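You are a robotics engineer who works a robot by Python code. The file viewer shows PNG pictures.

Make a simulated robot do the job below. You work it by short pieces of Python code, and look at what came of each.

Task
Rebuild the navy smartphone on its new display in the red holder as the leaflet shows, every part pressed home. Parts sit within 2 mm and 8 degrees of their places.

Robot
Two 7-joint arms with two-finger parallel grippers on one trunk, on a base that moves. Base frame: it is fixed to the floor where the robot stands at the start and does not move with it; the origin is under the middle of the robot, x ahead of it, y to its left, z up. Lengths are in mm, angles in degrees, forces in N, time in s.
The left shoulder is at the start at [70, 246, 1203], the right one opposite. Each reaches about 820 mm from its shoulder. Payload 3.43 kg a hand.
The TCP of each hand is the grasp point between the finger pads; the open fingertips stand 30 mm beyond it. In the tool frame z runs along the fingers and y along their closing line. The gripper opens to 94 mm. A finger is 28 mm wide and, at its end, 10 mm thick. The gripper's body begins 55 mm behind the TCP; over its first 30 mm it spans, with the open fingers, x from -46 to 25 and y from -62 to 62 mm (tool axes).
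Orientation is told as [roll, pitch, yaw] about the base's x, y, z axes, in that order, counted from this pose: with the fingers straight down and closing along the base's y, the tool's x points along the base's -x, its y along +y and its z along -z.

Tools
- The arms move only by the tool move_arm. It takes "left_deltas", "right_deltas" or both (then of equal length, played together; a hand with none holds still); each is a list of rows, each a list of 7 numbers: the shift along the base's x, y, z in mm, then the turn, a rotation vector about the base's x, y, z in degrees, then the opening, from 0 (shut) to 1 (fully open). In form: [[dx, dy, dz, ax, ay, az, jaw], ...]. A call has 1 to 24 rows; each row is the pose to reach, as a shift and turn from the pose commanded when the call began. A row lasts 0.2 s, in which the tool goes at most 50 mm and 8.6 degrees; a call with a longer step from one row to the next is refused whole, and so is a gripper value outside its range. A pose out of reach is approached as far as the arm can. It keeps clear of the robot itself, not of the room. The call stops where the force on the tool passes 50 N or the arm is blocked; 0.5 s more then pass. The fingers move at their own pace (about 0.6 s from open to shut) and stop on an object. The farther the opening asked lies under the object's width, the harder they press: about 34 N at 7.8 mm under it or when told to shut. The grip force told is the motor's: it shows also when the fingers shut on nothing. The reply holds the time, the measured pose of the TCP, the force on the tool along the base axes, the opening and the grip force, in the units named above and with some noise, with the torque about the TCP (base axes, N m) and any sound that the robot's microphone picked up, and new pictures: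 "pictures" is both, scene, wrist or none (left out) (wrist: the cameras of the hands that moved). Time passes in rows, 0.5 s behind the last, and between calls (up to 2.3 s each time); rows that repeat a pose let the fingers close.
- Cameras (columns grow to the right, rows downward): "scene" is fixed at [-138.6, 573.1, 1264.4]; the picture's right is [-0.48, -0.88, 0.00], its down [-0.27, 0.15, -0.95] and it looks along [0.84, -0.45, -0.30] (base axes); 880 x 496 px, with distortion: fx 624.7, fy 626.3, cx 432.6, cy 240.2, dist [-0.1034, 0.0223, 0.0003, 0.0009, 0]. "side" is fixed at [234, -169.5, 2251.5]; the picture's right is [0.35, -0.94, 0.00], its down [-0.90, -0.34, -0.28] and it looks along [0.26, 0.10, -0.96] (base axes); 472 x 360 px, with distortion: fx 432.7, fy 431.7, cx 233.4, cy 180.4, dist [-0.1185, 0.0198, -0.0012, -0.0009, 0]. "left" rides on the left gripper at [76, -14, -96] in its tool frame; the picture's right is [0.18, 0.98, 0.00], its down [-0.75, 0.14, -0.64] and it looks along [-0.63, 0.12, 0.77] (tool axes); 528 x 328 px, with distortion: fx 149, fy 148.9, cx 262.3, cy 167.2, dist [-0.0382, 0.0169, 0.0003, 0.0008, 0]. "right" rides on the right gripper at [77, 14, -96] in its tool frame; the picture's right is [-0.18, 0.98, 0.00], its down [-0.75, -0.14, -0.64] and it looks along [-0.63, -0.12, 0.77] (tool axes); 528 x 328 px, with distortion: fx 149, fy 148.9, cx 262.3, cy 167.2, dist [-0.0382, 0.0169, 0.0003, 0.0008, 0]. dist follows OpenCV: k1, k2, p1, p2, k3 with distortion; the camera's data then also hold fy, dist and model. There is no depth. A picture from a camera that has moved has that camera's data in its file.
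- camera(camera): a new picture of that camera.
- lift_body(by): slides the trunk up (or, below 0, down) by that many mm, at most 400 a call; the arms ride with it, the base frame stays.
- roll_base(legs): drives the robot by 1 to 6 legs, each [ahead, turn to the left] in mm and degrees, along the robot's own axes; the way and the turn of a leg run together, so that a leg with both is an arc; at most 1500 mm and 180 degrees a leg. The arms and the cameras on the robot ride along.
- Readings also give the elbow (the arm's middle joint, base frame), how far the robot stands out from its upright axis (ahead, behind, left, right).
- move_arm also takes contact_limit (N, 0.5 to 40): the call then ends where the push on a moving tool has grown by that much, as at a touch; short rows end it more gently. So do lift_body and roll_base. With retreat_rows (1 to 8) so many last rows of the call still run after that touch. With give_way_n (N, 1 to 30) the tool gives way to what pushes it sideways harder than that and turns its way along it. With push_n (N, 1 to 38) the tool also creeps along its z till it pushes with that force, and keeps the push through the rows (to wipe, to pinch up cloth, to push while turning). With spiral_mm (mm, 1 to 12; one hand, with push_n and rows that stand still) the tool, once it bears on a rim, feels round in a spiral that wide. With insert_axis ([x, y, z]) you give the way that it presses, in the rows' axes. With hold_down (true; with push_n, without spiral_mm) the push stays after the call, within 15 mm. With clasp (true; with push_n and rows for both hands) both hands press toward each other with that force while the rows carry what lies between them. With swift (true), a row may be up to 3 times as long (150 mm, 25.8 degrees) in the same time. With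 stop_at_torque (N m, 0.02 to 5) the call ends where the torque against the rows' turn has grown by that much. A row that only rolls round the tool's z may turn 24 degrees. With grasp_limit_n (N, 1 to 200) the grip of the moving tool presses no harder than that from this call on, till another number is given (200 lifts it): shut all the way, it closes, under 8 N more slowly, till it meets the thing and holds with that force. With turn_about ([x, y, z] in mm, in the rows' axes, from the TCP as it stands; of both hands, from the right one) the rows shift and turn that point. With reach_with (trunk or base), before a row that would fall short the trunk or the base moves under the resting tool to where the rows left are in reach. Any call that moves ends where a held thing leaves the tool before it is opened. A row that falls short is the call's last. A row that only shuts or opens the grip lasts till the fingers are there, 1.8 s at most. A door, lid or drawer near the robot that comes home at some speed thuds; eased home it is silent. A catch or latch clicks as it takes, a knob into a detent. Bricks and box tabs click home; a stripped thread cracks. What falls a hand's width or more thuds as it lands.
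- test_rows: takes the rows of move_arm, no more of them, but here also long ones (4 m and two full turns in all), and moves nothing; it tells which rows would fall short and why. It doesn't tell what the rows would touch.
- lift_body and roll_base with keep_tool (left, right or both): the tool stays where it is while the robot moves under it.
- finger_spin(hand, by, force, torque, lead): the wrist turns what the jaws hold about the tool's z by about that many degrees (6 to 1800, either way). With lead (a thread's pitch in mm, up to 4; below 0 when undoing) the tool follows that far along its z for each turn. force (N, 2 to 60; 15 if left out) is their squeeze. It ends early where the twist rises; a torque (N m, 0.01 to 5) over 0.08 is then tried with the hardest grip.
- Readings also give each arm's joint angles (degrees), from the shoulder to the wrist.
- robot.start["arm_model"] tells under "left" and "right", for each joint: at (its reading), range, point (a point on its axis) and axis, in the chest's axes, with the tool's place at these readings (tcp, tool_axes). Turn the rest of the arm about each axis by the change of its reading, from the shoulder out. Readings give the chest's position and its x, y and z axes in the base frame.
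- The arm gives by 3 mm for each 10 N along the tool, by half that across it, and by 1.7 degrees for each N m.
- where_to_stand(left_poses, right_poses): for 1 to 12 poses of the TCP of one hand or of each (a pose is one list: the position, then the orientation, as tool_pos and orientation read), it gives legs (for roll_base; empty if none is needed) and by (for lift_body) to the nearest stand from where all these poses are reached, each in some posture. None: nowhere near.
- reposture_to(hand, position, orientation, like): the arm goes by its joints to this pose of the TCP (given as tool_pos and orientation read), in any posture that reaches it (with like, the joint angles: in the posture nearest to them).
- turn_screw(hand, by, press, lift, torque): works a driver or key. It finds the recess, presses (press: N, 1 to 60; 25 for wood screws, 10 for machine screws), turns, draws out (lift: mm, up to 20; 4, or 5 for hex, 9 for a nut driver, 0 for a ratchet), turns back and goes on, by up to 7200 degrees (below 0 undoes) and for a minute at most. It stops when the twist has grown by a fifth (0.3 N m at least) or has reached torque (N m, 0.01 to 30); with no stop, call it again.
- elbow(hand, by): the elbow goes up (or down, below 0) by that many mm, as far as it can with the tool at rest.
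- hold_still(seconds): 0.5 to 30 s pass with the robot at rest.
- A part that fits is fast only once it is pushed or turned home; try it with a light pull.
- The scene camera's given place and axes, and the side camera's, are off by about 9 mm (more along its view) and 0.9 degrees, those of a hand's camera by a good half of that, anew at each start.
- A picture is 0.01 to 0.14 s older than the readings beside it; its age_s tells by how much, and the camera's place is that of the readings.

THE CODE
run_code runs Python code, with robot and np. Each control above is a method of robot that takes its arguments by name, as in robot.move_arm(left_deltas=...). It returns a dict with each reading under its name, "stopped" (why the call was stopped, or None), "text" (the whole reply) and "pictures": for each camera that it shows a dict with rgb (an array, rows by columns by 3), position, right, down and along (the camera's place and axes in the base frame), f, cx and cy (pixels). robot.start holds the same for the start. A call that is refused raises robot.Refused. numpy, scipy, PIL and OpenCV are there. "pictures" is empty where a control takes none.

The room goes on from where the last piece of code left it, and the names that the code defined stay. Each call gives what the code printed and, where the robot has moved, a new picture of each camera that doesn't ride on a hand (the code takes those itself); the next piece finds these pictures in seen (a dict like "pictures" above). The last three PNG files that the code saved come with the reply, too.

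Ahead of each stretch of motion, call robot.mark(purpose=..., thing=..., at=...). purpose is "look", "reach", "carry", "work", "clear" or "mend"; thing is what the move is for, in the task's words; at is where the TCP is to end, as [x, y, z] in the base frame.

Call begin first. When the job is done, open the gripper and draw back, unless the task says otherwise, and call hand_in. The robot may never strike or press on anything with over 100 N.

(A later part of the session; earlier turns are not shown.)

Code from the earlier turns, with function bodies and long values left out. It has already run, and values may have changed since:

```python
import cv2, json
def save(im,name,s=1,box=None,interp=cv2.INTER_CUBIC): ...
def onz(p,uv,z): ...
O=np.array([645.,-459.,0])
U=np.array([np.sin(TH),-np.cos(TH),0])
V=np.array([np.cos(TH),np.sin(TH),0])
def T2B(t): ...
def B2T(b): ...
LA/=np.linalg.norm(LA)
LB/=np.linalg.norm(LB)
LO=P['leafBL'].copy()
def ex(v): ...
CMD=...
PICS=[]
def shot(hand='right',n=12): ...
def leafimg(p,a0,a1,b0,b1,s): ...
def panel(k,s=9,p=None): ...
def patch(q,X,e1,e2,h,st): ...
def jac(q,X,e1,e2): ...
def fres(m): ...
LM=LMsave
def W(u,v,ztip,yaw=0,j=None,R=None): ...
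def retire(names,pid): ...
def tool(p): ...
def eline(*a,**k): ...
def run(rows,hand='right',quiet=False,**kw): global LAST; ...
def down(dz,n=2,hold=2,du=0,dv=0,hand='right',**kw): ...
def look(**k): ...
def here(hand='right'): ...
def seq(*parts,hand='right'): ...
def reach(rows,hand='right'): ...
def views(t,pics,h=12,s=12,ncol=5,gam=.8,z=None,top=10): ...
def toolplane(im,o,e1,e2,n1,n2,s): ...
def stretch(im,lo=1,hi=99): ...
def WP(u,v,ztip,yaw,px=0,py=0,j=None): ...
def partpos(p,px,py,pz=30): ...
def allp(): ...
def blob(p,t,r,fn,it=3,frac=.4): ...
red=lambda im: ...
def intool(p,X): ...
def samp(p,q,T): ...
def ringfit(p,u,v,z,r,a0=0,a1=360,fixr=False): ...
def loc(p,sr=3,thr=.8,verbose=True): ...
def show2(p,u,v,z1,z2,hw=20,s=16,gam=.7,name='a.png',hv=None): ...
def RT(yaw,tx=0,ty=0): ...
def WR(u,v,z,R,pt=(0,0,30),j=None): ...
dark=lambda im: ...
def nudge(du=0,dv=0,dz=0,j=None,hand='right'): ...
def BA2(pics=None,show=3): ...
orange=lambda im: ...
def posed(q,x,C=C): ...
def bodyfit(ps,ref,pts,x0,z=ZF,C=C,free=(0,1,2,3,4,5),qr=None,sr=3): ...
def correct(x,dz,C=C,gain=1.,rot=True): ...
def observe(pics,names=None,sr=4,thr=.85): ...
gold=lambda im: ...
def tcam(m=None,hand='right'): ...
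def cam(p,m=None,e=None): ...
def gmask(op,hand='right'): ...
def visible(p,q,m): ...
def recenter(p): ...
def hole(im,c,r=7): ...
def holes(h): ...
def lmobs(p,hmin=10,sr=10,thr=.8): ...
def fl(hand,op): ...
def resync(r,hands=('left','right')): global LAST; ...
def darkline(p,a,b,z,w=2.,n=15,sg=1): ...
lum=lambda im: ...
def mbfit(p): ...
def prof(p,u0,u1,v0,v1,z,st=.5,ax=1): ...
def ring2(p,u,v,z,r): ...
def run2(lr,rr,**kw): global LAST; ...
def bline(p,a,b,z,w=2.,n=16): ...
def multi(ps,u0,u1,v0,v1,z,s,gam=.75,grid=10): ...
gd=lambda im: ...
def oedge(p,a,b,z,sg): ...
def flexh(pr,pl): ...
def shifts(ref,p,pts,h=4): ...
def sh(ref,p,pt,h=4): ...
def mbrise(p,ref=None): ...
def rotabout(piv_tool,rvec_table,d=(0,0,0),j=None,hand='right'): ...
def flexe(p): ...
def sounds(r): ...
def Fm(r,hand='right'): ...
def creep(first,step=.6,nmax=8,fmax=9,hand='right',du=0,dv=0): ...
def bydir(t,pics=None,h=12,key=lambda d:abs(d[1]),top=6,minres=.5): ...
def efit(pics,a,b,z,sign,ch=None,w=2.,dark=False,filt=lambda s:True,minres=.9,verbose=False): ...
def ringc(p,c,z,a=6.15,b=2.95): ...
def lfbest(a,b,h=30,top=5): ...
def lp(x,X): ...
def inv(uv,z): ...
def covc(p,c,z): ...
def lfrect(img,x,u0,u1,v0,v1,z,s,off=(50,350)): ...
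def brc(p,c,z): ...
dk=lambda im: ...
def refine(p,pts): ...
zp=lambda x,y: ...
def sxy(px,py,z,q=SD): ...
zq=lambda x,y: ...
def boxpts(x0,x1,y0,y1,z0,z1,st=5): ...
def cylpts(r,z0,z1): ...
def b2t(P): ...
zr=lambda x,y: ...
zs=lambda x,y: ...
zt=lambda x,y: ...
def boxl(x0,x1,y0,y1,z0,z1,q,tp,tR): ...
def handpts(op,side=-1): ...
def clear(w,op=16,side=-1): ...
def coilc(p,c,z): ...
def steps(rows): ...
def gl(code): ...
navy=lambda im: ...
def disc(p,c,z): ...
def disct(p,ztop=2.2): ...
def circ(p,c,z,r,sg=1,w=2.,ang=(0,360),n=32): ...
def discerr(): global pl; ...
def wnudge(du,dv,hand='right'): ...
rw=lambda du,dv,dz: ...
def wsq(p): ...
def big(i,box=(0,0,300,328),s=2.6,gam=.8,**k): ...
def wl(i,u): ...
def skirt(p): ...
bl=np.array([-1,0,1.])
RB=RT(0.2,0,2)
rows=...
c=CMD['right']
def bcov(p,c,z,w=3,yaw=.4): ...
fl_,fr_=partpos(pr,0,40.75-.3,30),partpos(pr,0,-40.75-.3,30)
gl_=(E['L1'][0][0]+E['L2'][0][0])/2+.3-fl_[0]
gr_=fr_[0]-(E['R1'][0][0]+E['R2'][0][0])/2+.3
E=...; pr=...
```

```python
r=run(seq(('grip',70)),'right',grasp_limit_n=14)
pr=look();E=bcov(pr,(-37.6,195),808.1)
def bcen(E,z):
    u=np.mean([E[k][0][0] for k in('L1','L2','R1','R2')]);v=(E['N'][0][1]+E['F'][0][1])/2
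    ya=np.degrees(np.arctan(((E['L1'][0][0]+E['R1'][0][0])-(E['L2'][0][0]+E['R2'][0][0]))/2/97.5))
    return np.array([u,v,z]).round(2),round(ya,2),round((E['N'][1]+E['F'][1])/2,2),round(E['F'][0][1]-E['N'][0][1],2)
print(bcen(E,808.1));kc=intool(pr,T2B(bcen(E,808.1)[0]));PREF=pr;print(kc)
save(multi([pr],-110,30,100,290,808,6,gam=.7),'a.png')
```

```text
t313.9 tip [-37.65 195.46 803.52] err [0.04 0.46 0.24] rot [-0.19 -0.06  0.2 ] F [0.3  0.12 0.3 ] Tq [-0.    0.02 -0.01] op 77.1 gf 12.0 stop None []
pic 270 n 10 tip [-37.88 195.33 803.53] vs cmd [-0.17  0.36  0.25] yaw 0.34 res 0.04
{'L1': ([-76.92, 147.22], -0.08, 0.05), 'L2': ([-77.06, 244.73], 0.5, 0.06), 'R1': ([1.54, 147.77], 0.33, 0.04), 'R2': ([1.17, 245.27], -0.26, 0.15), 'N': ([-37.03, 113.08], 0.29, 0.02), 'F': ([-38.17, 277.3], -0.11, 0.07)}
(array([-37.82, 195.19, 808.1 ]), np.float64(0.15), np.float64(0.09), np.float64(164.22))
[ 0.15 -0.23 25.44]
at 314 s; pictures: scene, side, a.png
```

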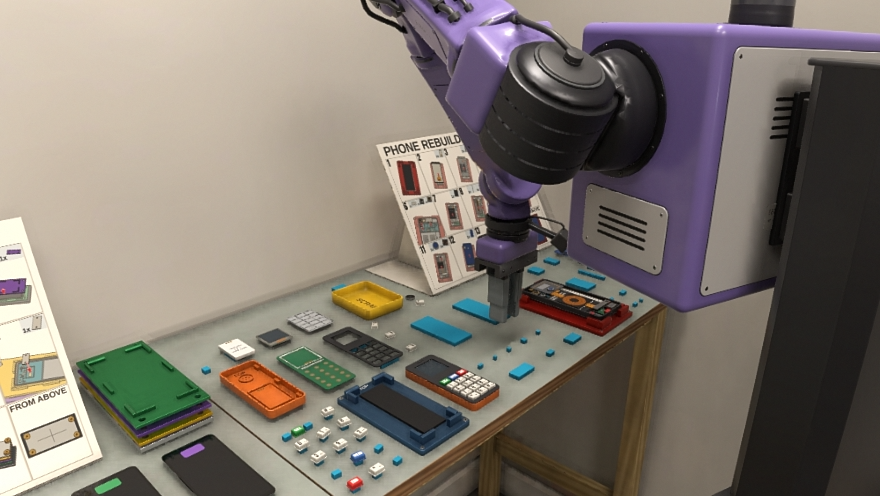

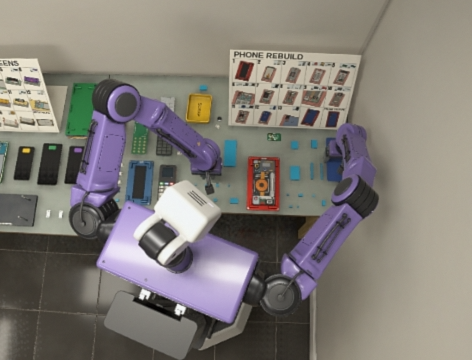

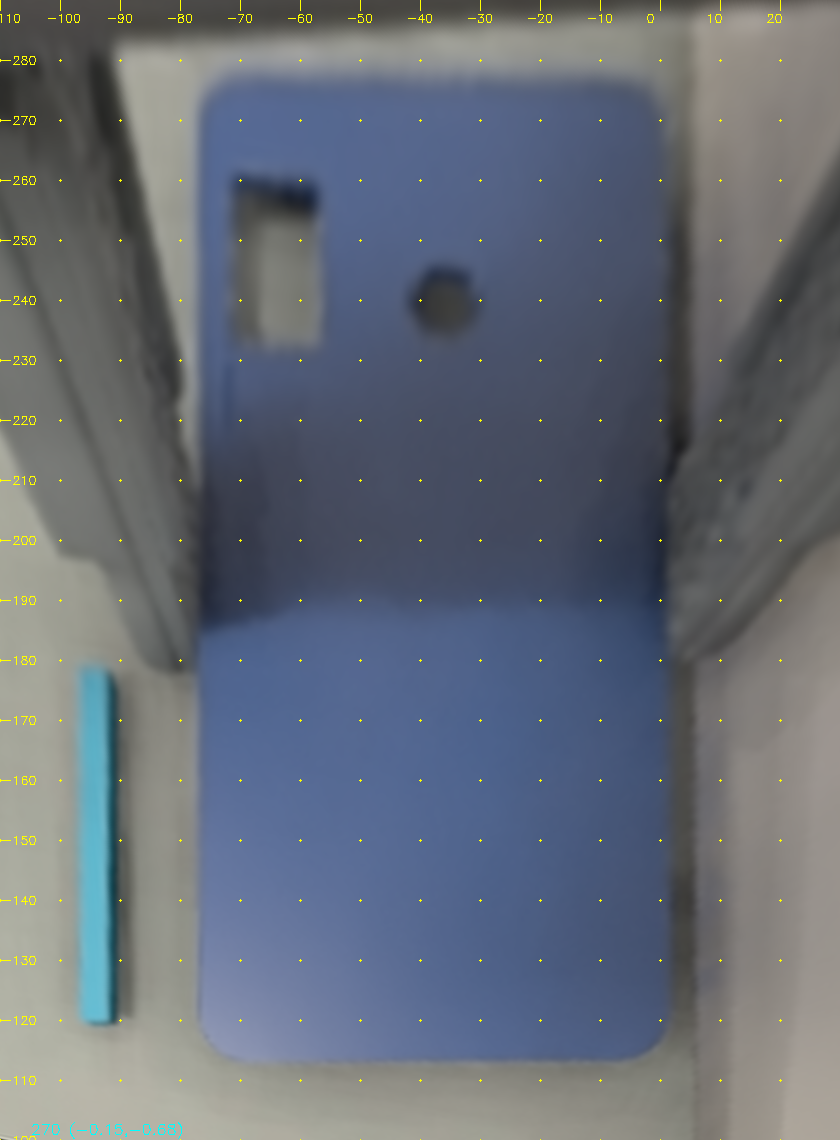

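```python
rgc=np.array([1,-1.,0])
for i in (264,263,261,258,237,233,229,224,221,214,211):
    p=PICS[i];c0=B2T(cam(p)['position']);o=[]
    for n,a,b,s in(('L',(-338.1,45),(-338.2,68),-1),('L',(-338.4,108),(-338.6,135),-1),('R',(-260.7,45),(-260.8,68),1),('R',(-261.1,108),(-261.3,140),1),('N',(-286,15),(-314,15),-1),('F',(-286,179),(-303,179),1)):
        try:
            if not visible(p,cam(p),patch(cam(p),T2B([*(np.array(a)+b)/2,825.7]),U,V,3,1.5)): o.append('-');continue
            e=eline(p,a,b,825.7,w=2.2,sign=s,ch=rgc);o.append('%s%s %.2f'%(n,e[0],e[1]) if e[2]<.2 else '-')
        except Exception: o.append('-')
    print(i,c0.round(0),o)
save(np.hstack([multi([PICS[264]],-350,-250,5,185,825.7,6,gam=.6),multi([PICS[247]],-350,-250,5,185,825.7,6,gam=.6)]),'a.png')
```

```text
264 [-323.    1.  955.] ['L[-337.63   56.5 ] 0.62', 'L[-338.08  121.5 ] 0.23', 'R[-259.74   56.5 ] 0.22', '-', 'N[-300.     14.02] 0.45', '-']
263 [-323.    1.  958.] ['L[-337.63   56.5 ] 0.63', 'L[-338.04  121.5 ] 0.17', 'R[-259.74   56.5 ] 0.22', '-', 'N[-300.     14.07] 0.47', '-']
261 [-323.    0.  956.] ['L[-337.75   56.5 ] 0.30', '-', 'R[-259.83   56.5 ] 0.06', '-', 'N[-300.     13.94] 0.41', '-']
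258 [-323.   -0.  957.] ['L[-337.65   56.5 ] 0.18', '-', 'R[-259.76   56.5 ] 0.21', '-', 'N[-300.     13.93] 0.39', '-']
237 [-303.  -38.  954.] ['L[-337.76   56.5 ] 0.57', '-', '-', '-', 'N[-300.   13.] -0.07', '-']
233 [-305.  -38.  956.] ['-', '-', '-', '-', 'N[-300.   13.] -0.05', '-']
229 [-304.  -38.  957.] ['-', '-', '-', 'R[-260.32  124.01] -0.70', 'N[-300.     13.01] -0.04', '-']
224 [-298.   72.  954.] ['-', 'L[-338.   121.5] 0.02', 'R[-260.04   56.5 ] 0.25', 'R[-260.28  124.01] 0.12', '-', '-']
221 [-305.   68.  956.] ['-', 'L[-337.98  121.5 ] 0.59', 'R[-259.95   56.5 ] 0.19', 'R[-260.11  124.01] 0.09', '-', '-']
214 [-306.   68.  958.] ['-', 'L[-338.   121.5] 0.53', 'R[-260.08   56.5 ] 0.25', 'R[-260.25  124.01] 0.08', '-', 'F[-297.53  180.71] -6.72']
211 [-205.  159.  941.] ['-', '-', '-', '-', '-', '-']
at 314 s; pictures: a.png
```

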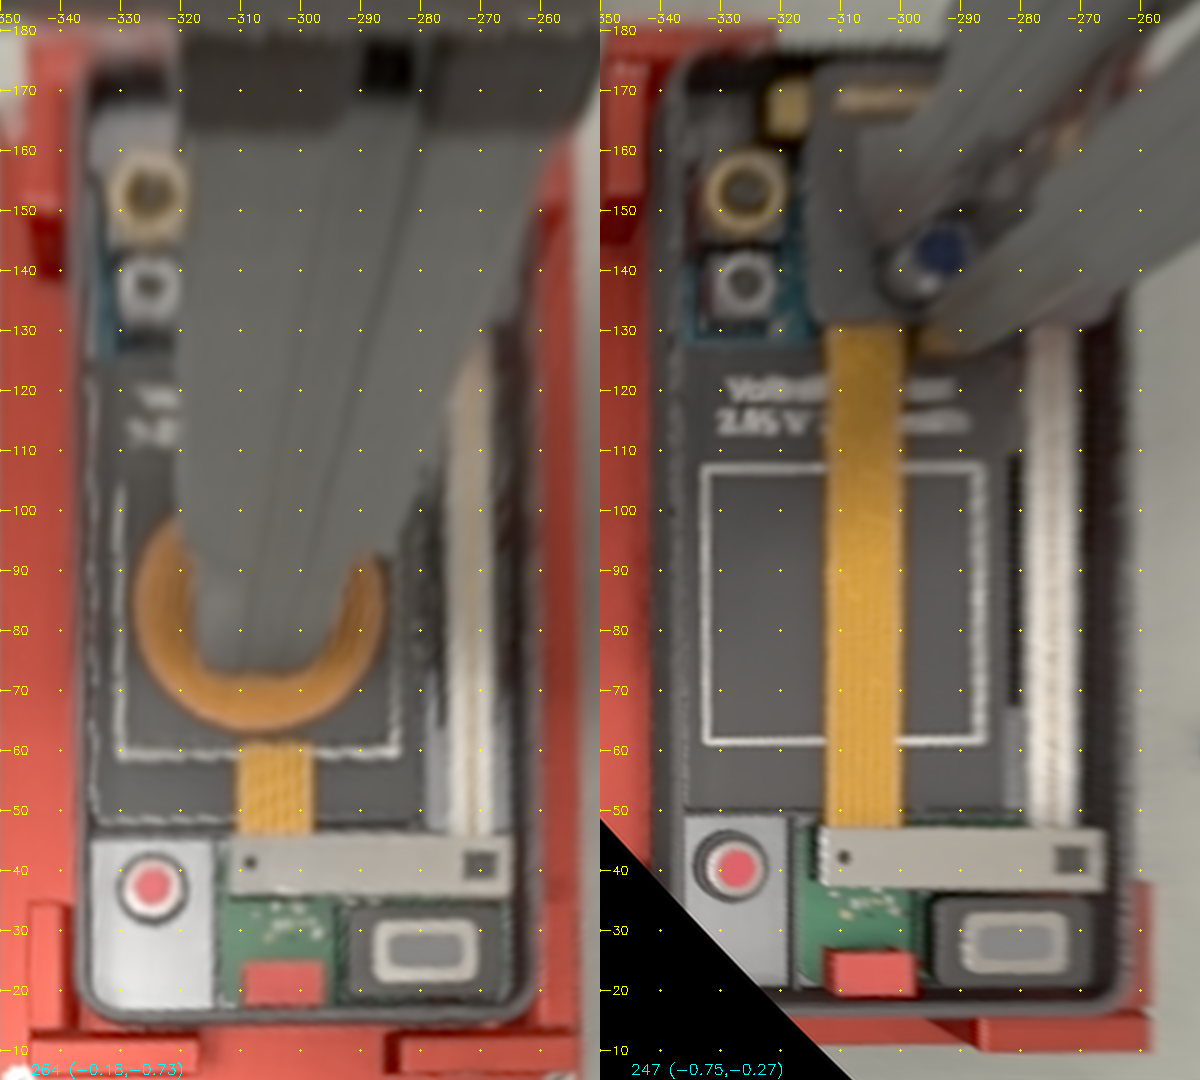

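```python
RB1=RT(0.25,0,2)
robot.mark(purpose='carry',thing='back cover',at=[float(x) for x in WR(-299,96.8,831.5,RB1,kc)[0]])
rows=seq(([nudge(-1,0,14)],dict(n=2)),([WR(-60,187,842,RB,kc),WR(-280,103,848,RB1,kc),WR(-298.8,96.8,842,RB1,kc)],dict(n=9)),([WR(-298.8,96.8,833.5,RB1,kc)],dict(n=2)));print(steps(rows))
if reach(rows):
    r=run(rows,'right')
    retire([n for n in('b_txt','mCamS','mCamB','fcT','railB','railT','mot') if LM[n]['t1']>1e8],270)
    pr=look();x=partpos(pr,*kc);print(x);E=bcov(pr,x,x[2],w=2.5);print(bcen(E,x[2]))
    pl=loc(shot('left'),sr=3);E2=bcov(pl,x,x[2],w=2.5)
    save(np.hstack([multi([pr],-355,-245,0,195,x[2],6,gam=.6),multi([pl],-355,-245,0,195,x[2],6,gam=.6)]),'a.png')
```

```text
[(7, np.float64(0.0)), (7, np.float64(0.0)), (20, np.float64(0.0)), (34, np.float64(0.0)), (36, np.float64(0.0)), (36, np.float64(0.0)), (36, np.float64(0.0)), (36, np.float64(0.0)), (36, np.float64(0.0)), (36, np.float64(0.0)), (16, np.float64(0.0)), (4, np.float64(0.0)), (4, np.float64(0.0))]
13 every row is in reach
t316.9 tip [-299.21   96.34  828.62] err [-0.29 -0.55 -0.31] rot [0.06 0.13 0.25] F [-0.32  0.31 -0.6 ] Tq [0.01 0.02 0.01] op 77.0 gf 11.6 stop None []
pic 271 n 10 tip [-299.32   96.22  828.54] vs cmd [-0.41 -0.64 -0.39] yaw 0.46 res 0.07
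[-299.24   96.09  833.11]
{'L1': ([-338.31, 48.31], -0.09, 0.11), 'L2': ([-338.77, 145.81], 0.57, 0.16), 'R1': ([-259.85, 48.86], 0.31, 0.04), 'R2': ([-260.99, 146.36], 0.95, 0.06), 'N': ([-298.67, 13.66], 0.65, 0.41), 'F': ([-299.81, 177.96], -0.1, 0.13)}
(array([-299.48,   95.81,  833.11]), np.float64(0.47), np.float64(0.28), np.float64(164.3))
pic 272 n 33 tip [-489.29  103.35  848.6 ] vs cmd [ 0.41 -0.71 -1.4 ] yaw -0.03 res 0.06
{'L1': ([-337.93, 48.32], 0.23, 0.2), 'L2': ([-338.58, 145.82], -0.02, 0.16), 'R1': ([-260.3, 44.42], 2.12, 1.53), 'R2': ([-261.11, 136.88], 3.38, 1.48), 'N': ([-298.67, 14.22], 0.11, 0.91), 'F': ([-299.82, 178.36], 0.41, 0.36)}
at 317 s; pictures: scene, side, a.png
```

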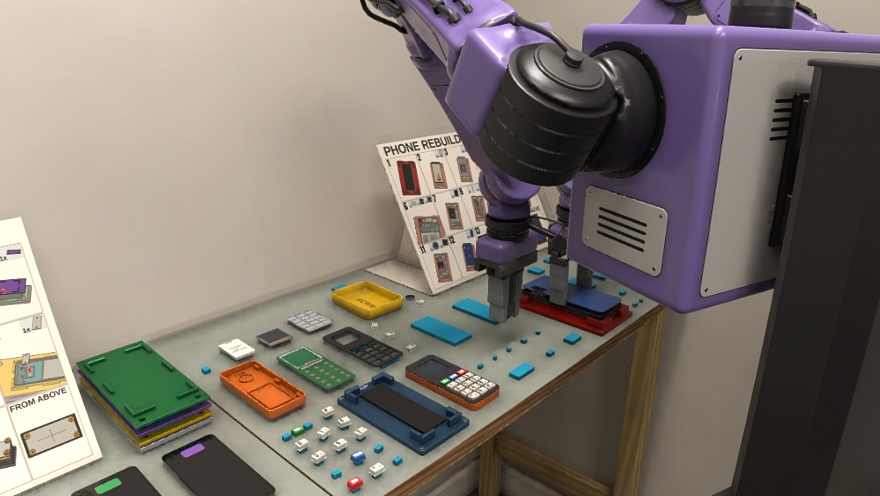

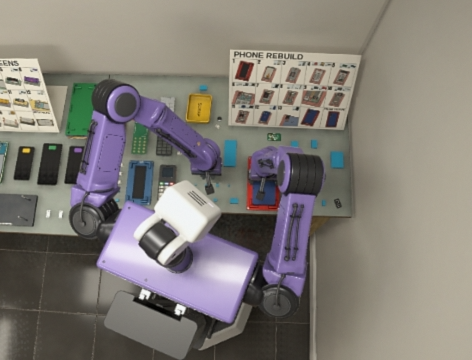

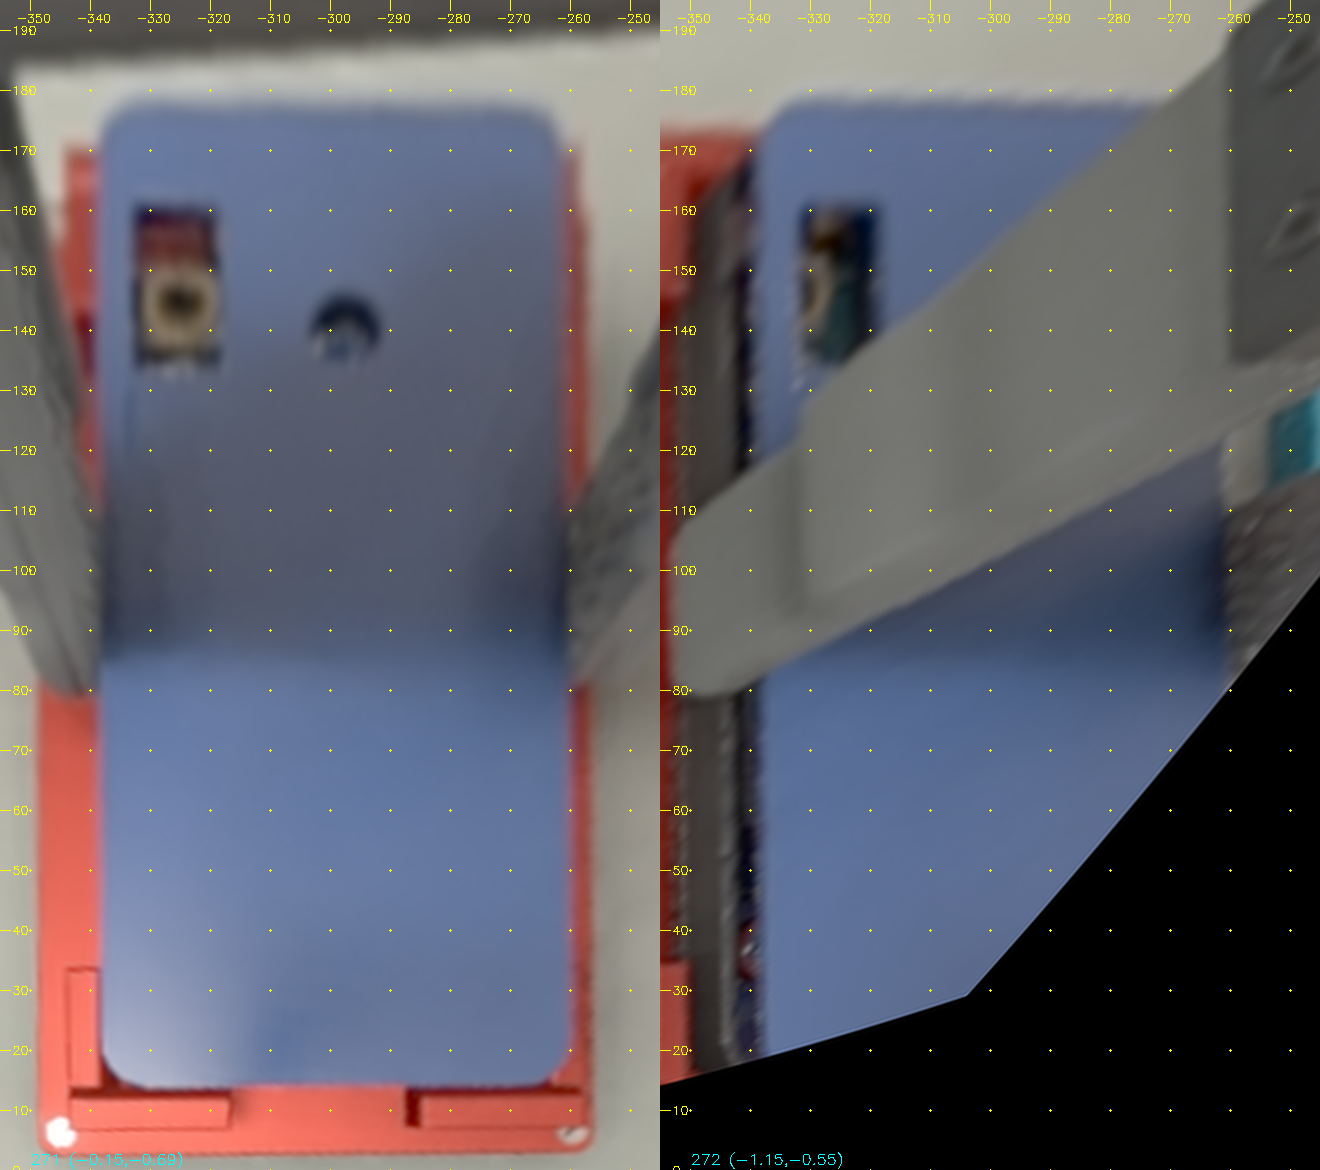

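```python
r=run(seq(([nudge(.2,.55,-1.3)],dict(n=1))),'right')
pr=look();x=partpos(pr,*kc);print(x);E=bcov(pr,x,x[2],w=2.5);print(bcen(E,x[2]))
```

```text
t317.6 tip [-300.02   98.34  827.02] err [-1.29  0.95 -0.61] rot [0.03 0.22 0.25] F [0. 0. 0.] Tq [ 0.02 -0.04  0.01] op 77.0 gf 11.9 stop None []
pic 273 n 10 tip [-298.9    97.73  827.37] vs cmd [-0.21  0.33 -0.26] yaw 0.45 res 0.05
[-298.83   97.6   831.94]
{'L1': ([-337.94, 49.82], -0.29, 0.17), 'L2': ([-338.39, 147.32], 0.68, 0.18), 'R1': ([-259.41, 50.37], 0.28, 0.04), 'R2': ([-260.52, 147.87], 0.96, 0.1), 'N': ([-298.25, 14.82], 0.36, 0.11), 'F': ([-299.4, 179.4], -0.09, 0.11)}
(array([-299.06,   97.11,  831.94]), np.float64(0.46), np.float64(0.14), np.float64(164.58))
at 318 s; pictures: scene, side
```

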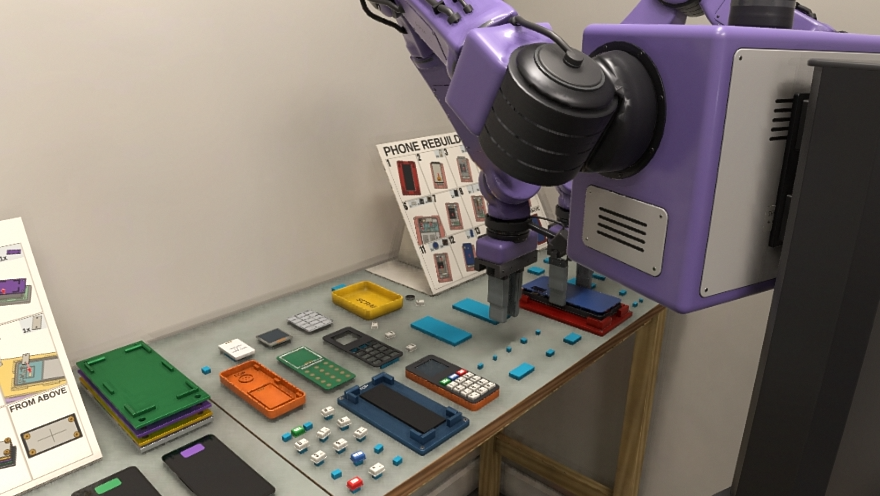

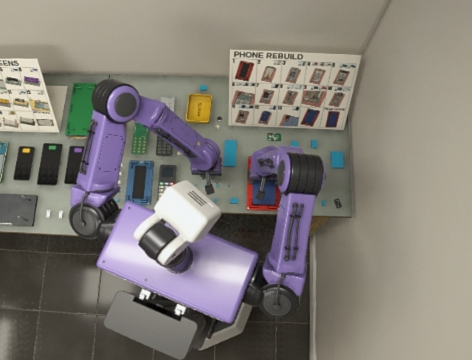

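```python
r=run(seq(([nudge(-.1,-.35,-.4)],dict(n=1))),'right')
pr=look();x=partpos(pr,*kc);print(x);E=bcov(pr,x,x[2],w=2.5);b_=bcen(E,x[2]);print(b_)
m_=(x[:2]+b_[0][:2])/2-[-299,96.85];print(m_)
if abs(m_).max()<.5:
    r=run(seq(('grip',82)),'right')
    pr=look();pl=loc(shot('left'),sr=3)
    for z_ in(828,829,830):
        E=bcov(pr,(-299,96.8),z_,w=2.5);print(bcen(E,z_));E2=bcov(pl,(-299,96.8),z_,w=2.5)
    save(np.hstack([multi([pr],-355,-245,0,195,829,6,gam=.6),multi([pl],-355,-245,0,195,829,6,gam=.6)]),'a.png')
```

```text
t317.8 tip [-299.99   98.49  827.02] err [-1.16  1.39 -0.21] rot [0.06 0.13 0.25] F [-0.72 -0.61 -0.3 ] Tq [ 0.05  0.02 -0.01] op 77.0 gf 12.3 stop None []
pic 274 n 10 tip [-298.91   97.84  827.36] vs cmd [-0.12  0.76  0.13] yaw 0.44 res 0.03
[-298.84   97.7   831.93]
{'L1': ([-337.95, 49.93], -0.28, 0.18), 'L2': ([-338.42, 147.43], 0.7, 0.17), 'R1': ([-259.44, 50.47], 0.24, 0.04), 'R2': ([-260.48, 147.97], 0.82, 0.08), 'N': ([-298.26, 14.8], 0.61, 0.15), 'F': ([-299.41, 179.59], -0.09, 0.12)}
(array([-299.07,   97.2 ,  831.93]), np.float64(0.44), np.float64(0.26), np.float64(164.79))
[0.05 0.6 ]
at 318 s; pictures: scene, side
```

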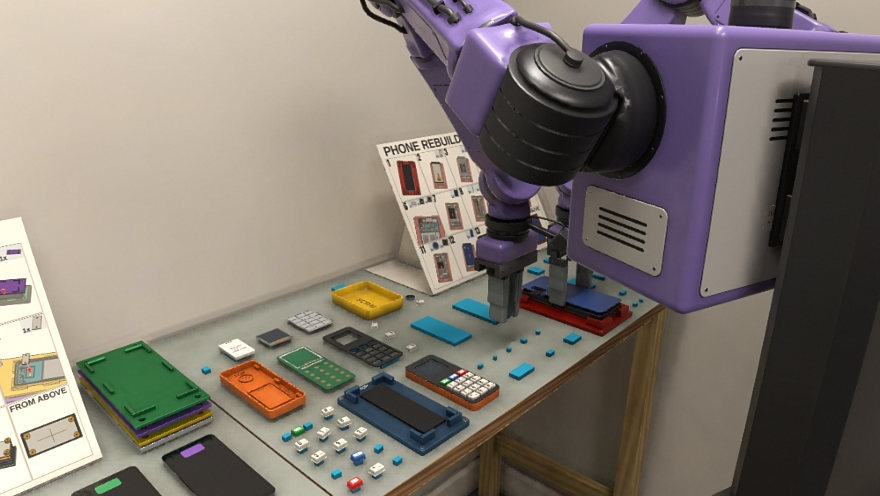

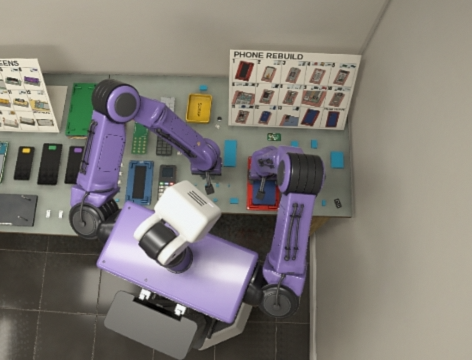

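```python
r=run(seq(([nudge(0,-.35,-.15)],dict(n=1))),'right')
pr=look();x=partpos(pr,*kc);print(x);E=bcov(pr,x,x[2],w=2.5);b_=bcen(E,x[2]);print(b_)
m_=(x[:2]+b_[0][:2])/2-[-299,96.6];print(m_)
if abs(m_).max()<.55:
    r=run(seq(('grip',82)),'right')
    pr=look();pl=loc(shot('left'),sr=3)
    for z_ in(828,829,830):
        E=bcov(pr,(-299,96.8),z_,w=2.5);print(bcen(E,z_));E2=bcov(pl,(-299,96.8),z_,w=2.5)
    save(np.hstack([multi([pr],-355,-245,0,195,829,6,gam=.6),multi([pl],-355,-245,0,195,829,6,gam=.6)]),'a.png')
```

```text
t318.3 tip [-298.9    97.29  825.72] err [-0.08  0.55 -1.36] rot [0.06 0.13 0.25] F [ 0.38 -0.44  0.  ] Tq [ 0.02  0.02 -0.01] op 77.0 gf 12.0 stop None []
pic 275 n 10 tip [-299.     96.69  827.13] vs cmd [-0.2  -0.03  0.05] yaw 0.44 res 0.05
[-298.92   96.56  831.7 ]
{'L1': ([-338.04, 48.78], -0.3, 0.17), 'L2': ([-338.5, 146.29], 0.79, 0.17), 'R1': ([-259.5, 49.33], 0.24, 0.04), 'R2': ([-260.52, 146.83], 0.97, 0.12), 'N': ([-298.34, 14.16], 0.29, 0.33), 'F': ([-299.49, 178.47], -0.08, 0.13)}
(array([-299.14,   96.32,  831.7 ]), np.float64(0.43), np.float64(0.1), np.float64(164.31))
[-0.03 -0.16]
t319.4 tip [-298.84   97.48  825.42] err [-0.02  0.74 -1.66] rot [0.06 0.13 0.25] F [-0.06  0.07  0.05] Tq [ 0.02  0.03 -0.02] op 82.9 gf 0.0 stop None []
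pic 276 n 10 tip [-298.86   96.8   826.84] vs cmd [-0.07  0.07 -0.25] yaw 0.46 res 0.07
pic 277 n 33 tip [-489.3   103.34  848.6 ] vs cmd [ 0.4  -0.72 -1.4 ] yaw -0.02 res 0.06
{'L1': ([-337.87, 49.03], -0.63, 0.26), 'L2': ([-338.47, 146.53], 0.76, 0.18), 'R1': ([-259.12, 49.58], 0.23, 0.04), 'R2': ([-259.84, 147.08], 0.81, 0.18), 'N': ([-298.42, 14.19], 0.53, 0.38), 'F': ([-299.57, 178.63], 0.47, 0.11)}
(array([-298.82,   96.41,  828.  ]), np.float64(0.39), np.float64(0.5), np.float64(164.44))
{'L1': ([-337.98, 49.03], 0.14, 0.07), 'L2': ([-338.55, 146.53], 0.34, 0.09), 'R1': ([-259.54, 45.13], 0.67, 1.34), 'R2': ([-258.98, 147.08], -1.37, 0.66), 'N': ([-298.43, 14.97], 0.1, 1.2), 'F': ([-299.57, 179.05], 1.82, 0.5)}
{'L1': ([-337.72, 49.03], -0.6, 0.25), 'L2': ([-338.31, 146.53], 0.62, 0.19), 'R1': ([-259.58, 49.57], 0.2, 0.04), 'R2': ([-260.28, 147.07], 0.9, 0.2), 'N': ([-298.42, 14.16], 0.5, 0.39), 'F': ([-299.57, 177.87], 0.52, 0.14)}
(array([-298.97,   96.02,  829.  ]), np.float64(0.38), np.float64(0.51), np.float64(163.71))
{'L1': ([-338.81, 49.02], 0.09, 0.06), 'L2': ([-339.26, 146.52], 0.3, 0.1), 'R1': ([-259.67, 45.13], 1.22, 1.3), 'R2': ([-259.49, 147.08], -2.33, 0.74), 'N': ([-298.43, 14.98], -0.47, 0.99), 'F': ([-299.57, 178.3], 2.24, 0.67)}
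{'L1': ([-337.57, 49.03], -0.57, 0.25), 'L2': ([-338.16, 146.53], 0.47, 0.21), 'R1': ([-260.06, 49.57], 0.22, 0.04), 'R2': ([-260.77, 147.07], 0.98, 0.2), 'N': ([-298.42, 14.14], 0.47, 0.38), 'F': ([-299.56, 177.28], 0.46, 0.11)}
(array([-299.14,   95.71,  830.  ]), np.float64(0.38), np.float64(0.46), np.float64(163.14))
{'L1': ([-339.33, 49.02], 0.18, 0.04), 'L2': ([-339.74, 146.52], 0.21, 0.08), 'R1': ([-260.02, 43.96], -0.88, 0.96), 'R2': ([-259.83, 147.08], -0.02, 1.03), 'N': ([-298.43, 15.01], 0.83, 1.09), 'F': ([-299.57, 177.78], 2.42, 0.69)}
at 319 s; pictures: scene, side, a.png
```

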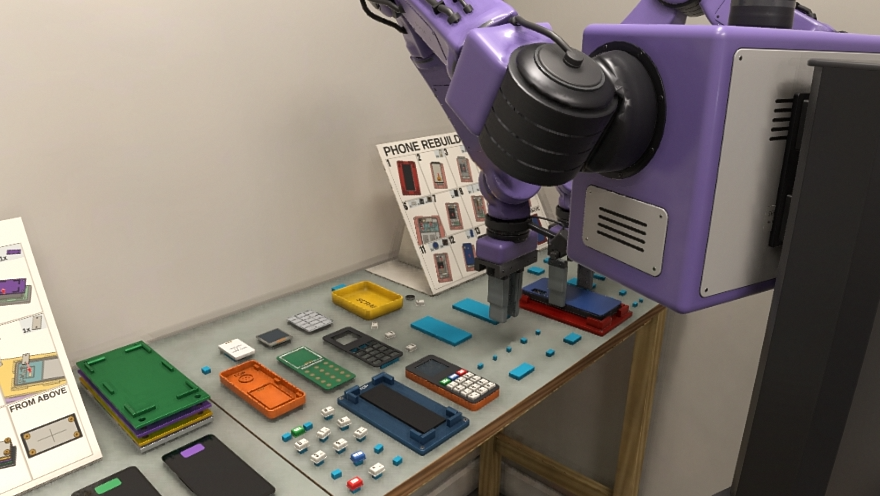

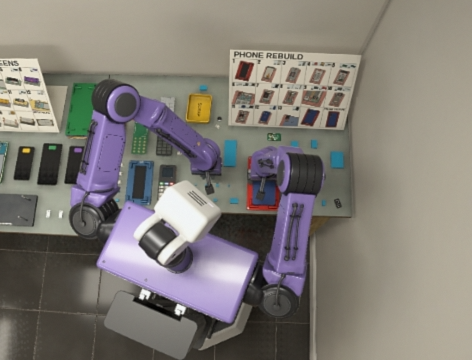

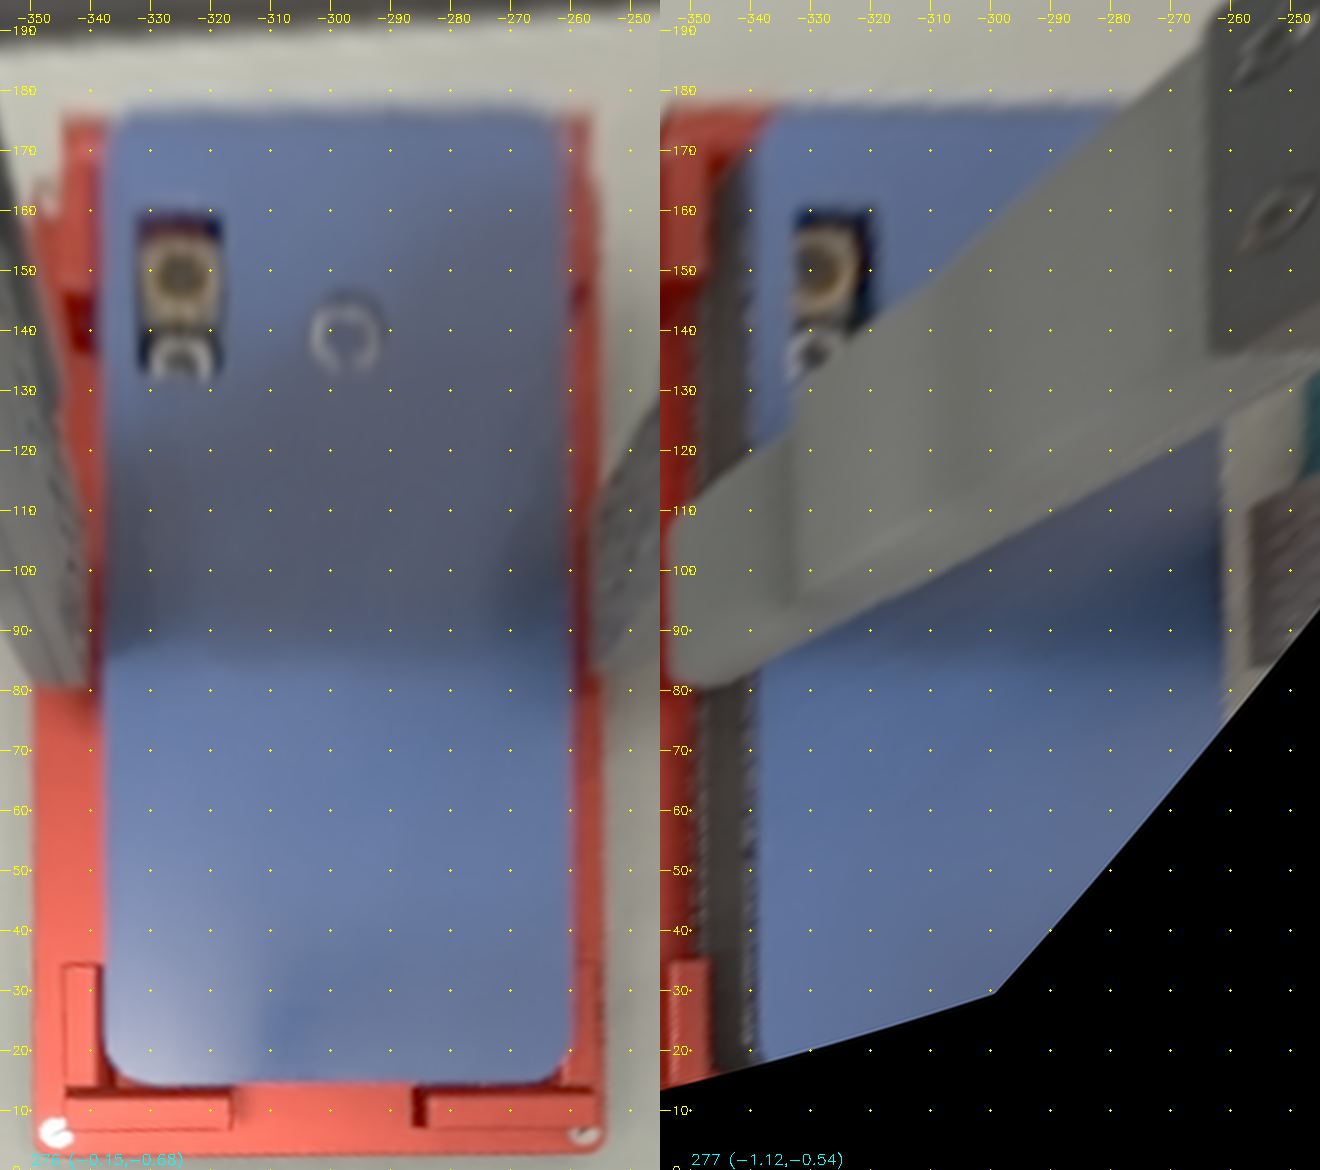

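```python
robot.mark(purpose='work',thing='back cover',at=[float(x) for x in W(-299,97,827.2,0.2)[0]])
rows=seq(([nudge(0,0,7,82)],dict(n=1)),([W(-299.2,97,833,0.2,0)],dict(n=3)),([W(-299.2,97,830.3,0.2,0)],dict(n=1)))
r=run(rows,'right',grasp_limit_n=200)
pr=look();zt_=partpos(pr,0,0)[2]
r=creep(zt_-826.3,.7,7,11)
pr=look();pl=loc(shot('left'),sr=3)
for z_ in(827,828):
    E=bcov(pr,(-299,96.8),z_,w=2.5);E2=bcov(pl,(-299,96.8),z_,w=2.5)
save(np.hstack([multi([pr],-355,-245,0,195,827.3,6,gam=.6),multi([pl],-355,-245,0,195,827.3,6,gam=.6)]),'a.png')
```

```text
t320.8 tip [-298.44   96.92  831.2 ] err [ 0.76 -0.03  0.9 ] rot [-0.03  0.09  0.1 ] F [ 0.38 -0.12 -0.1 ] Tq [-0.02  0.02 -0.01] op 0.0 gf 20.6 stop None []
pic 278 n 9 tip [-298.98   96.98  830.3 ] vs cmd [0.31 0.05 0.  ] yaw 0.40 res 0.04
t321.6 tip [-299.33   97.42  826.9 ] err [-0.13  0.47  0.6 ] rot [-0.03  0.09  0.1 ] F [0.12 0.38 1.7 ] Tq [ 0.04 -0.04  0.02] op 0.0 gf 19.9 stop None ['heard: snap']
pic 279 n 9 tip [-299.08   97.33  827.15] vs cmd [0.17 0.37 0.85] yaw 0.39 res 0.07
pic 280 n 33 tip [-489.34  103.28  848.62] vs cmd [ 0.36 -0.78 -1.38] yaw -0.02 res 0.06
{'L1': ([-337.79, 49.03], -0.71, 0.26), 'L2': ([-338.45, 146.53], 0.71, 0.2), 'R1': ([-259.24, 49.58], 0.33, 0.04), 'R2': ([-259.32, 147.08], 0.26, 0.83), 'N': ([-298.42, 14.31], 0.62, 0.47), 'F': ([-304.0, 179.19], 2.99, 0.87)}
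{'L1': ([-338.06, 49.02], 0.26, 0.04), 'L2': ([-338.63, 146.53], 0.26, 0.1), 'R1': ([-259.99, 45.87], 2.21, 1.16), 'R2': ([-260.8, 147.07], -1.59, 0.96), 'N': ([-298.43, 15.15], 0.09, 1.08), 'F': ([-299.57, 178.59], 0.04, 0.16)}
{'L1': ([-337.61, 49.03], -0.69, 0.26), 'L2': ([-338.27, 146.53], 0.58, 0.2), 'R1': ([-259.66, 49.57], 0.33, 0.04), 'R2': ([-259.59, 147.08], 0.42, 1.05), 'N': ([-298.42, 14.28], 0.59, 0.47), 'F': ([-303.47, 178.71], 3.33, 1.1)}
{'L1': ([-338.88, 49.02], 0.18, 0.03), 'L2': ([-339.33, 146.52], 0.16, 0.06), 'R1': ([-260.11, 45.38], 0.66, 1.5), 'R2': ([-261.43, 147.06], 1.81, 0.91), 'N': ([-298.43, 14.64], -0.28, 1.17), 'F': ([-299.57, 177.8], 0.05, 0.21)}
at 322 s; pictures: scene, side, a.png
```

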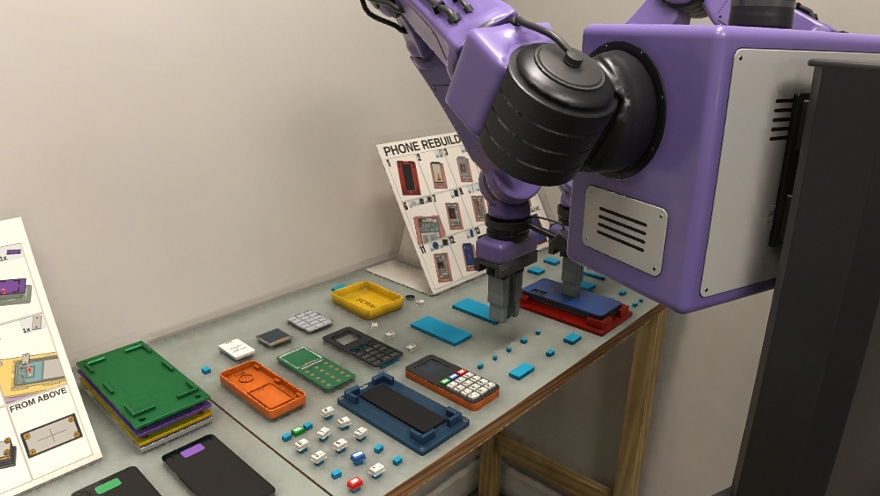

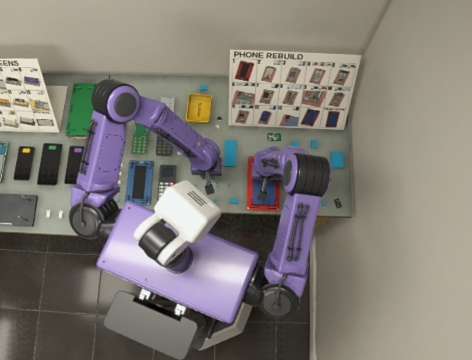

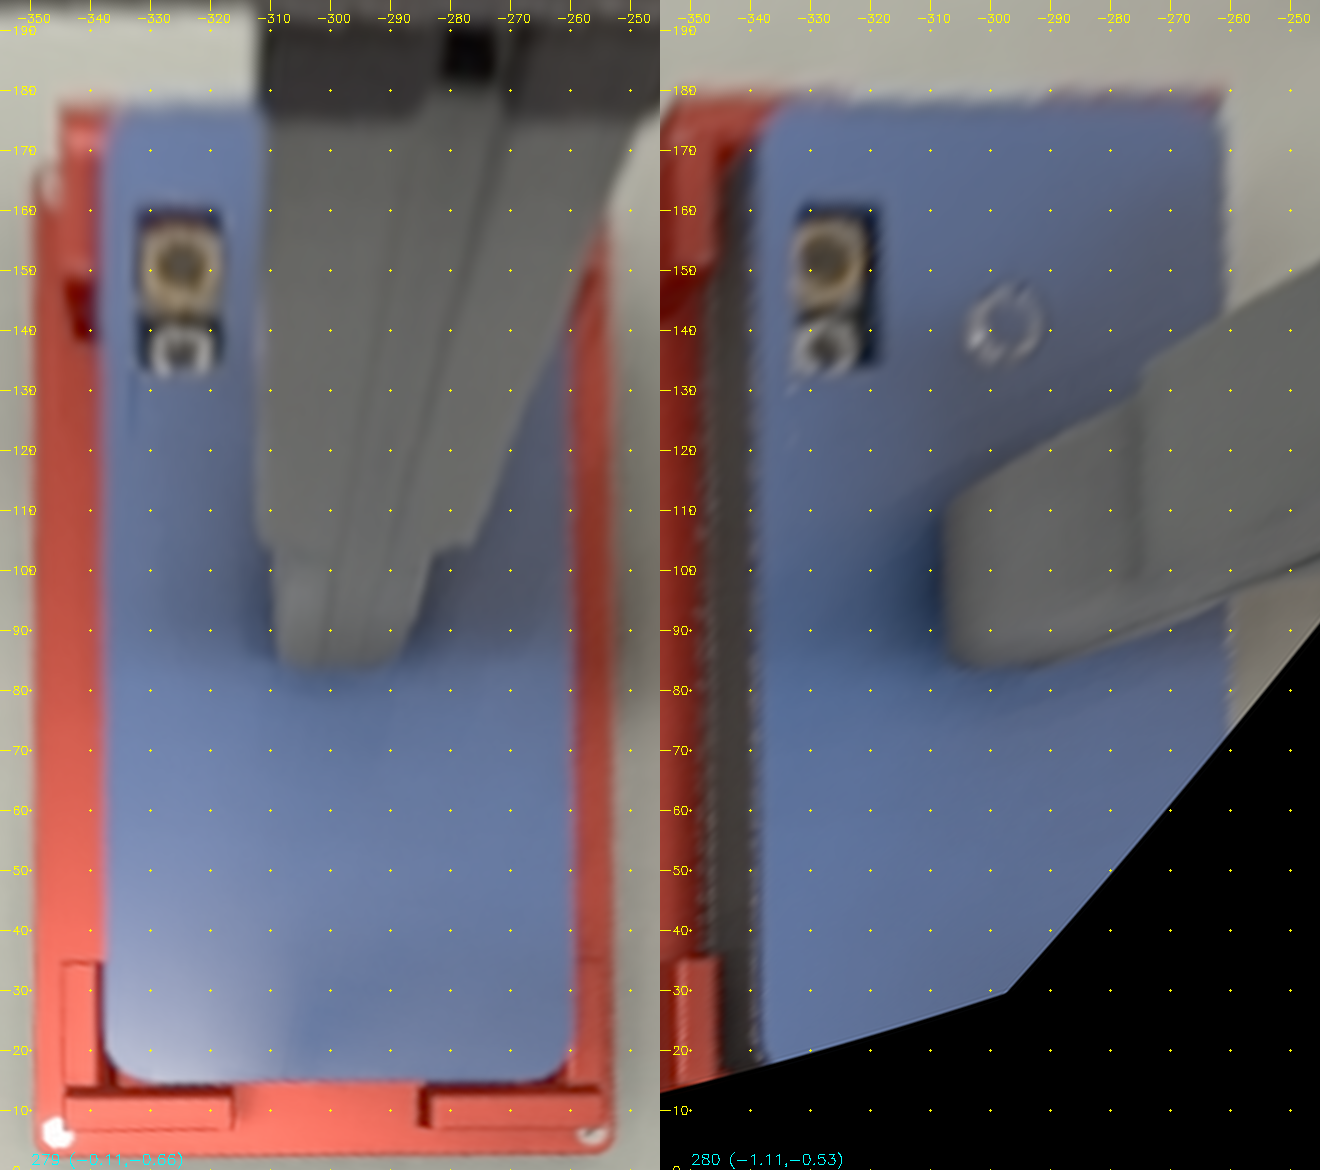

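```python
ps=bydir(np.array((-40,34,802.4)),h=16,key=lambda d:-np.hypot(d[0],d[1]),minres=.6,top=5)
save(np.vstack([multi([PICS[i] for i in(139,154,228)],-65,-15,10,58,802.4,10,gam=.7,grid=5),multi([PICS[i] for i in(137,194,202)],-65,-15,10,58,802.4,10,gam=.7,grid=5)]),'a.png')
save(panel(13,14)[300:1300],'b.png')
for k in (14,15):
    c_=(k-1)%5;a0=8+80.7*c_;b1=277-92*2;X=LO+(a0+40)*LA+(b1-50)*LB;o=[]
    for p in PICS:
        q=cam(p)
        if (X-q['position'])@q['along']<20 or not visible(p,q,patch(q,X,LA,LB,10,5)): continue
        o.append((round(abs(np.linalg.det(jac(q,X,LA,LB)))**.5,2),p['id']))
    o=sorted(o)[::-1][:3];print(k,o)
    if o: globals()['im%d'%k]=leafimg(cam(PICS[o[0][1]]),a0-3,a0+85,b1-100,b1+3,9)
try: save(np.hstack([im14,im15]),'c.png')
except Exception as e: print(e)
```

```text
[(194, array([-1.03, -0.44]), np.float64(0.82)), (196, array([-1.06, -0.44]), np.float64(0.84)), (126, array([-1.18,  0.12]), np.float64(1.17)), (226, array([-1.1, -0.6]), np.float64(0.74)), (128, array([-1.28,  0.13]), np.float64(1.25)), (129, array([-1.29,  0.13]), np.float64(1.25)), (228, array([-1.14, -0.64]), np.float64(0.75)), (74, array([-1.38, -0.12]), np.float64(0.79)), (202, array([-1.38, -0.44]), np.float64(0.8)), (203, array([-1.42, -0.46]), np.float64(0.81)), (141, array([-1.54, -0.19]), np.float64(0.89)), (146, array([-1.58, -0.2 ]), np.float64(0.91)), (145, array([-1.6, -0.2]), np.float64(0.93)), (143, array([-1.6, -0.2]), np.float64(0.92)), (65, array([-1.66, -0.14]), np.float64(0.98))]
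14 [(np.float64(1.29), 3), (np.float64(0.91), 32), (np.float64(0.91), 31)]
15 [(np.float64(0.76), 97), (np.float64(0.76), 96), (np.float64(0.74), 125)]
at 322 s; pictures: a.png, b.png, c.png
```

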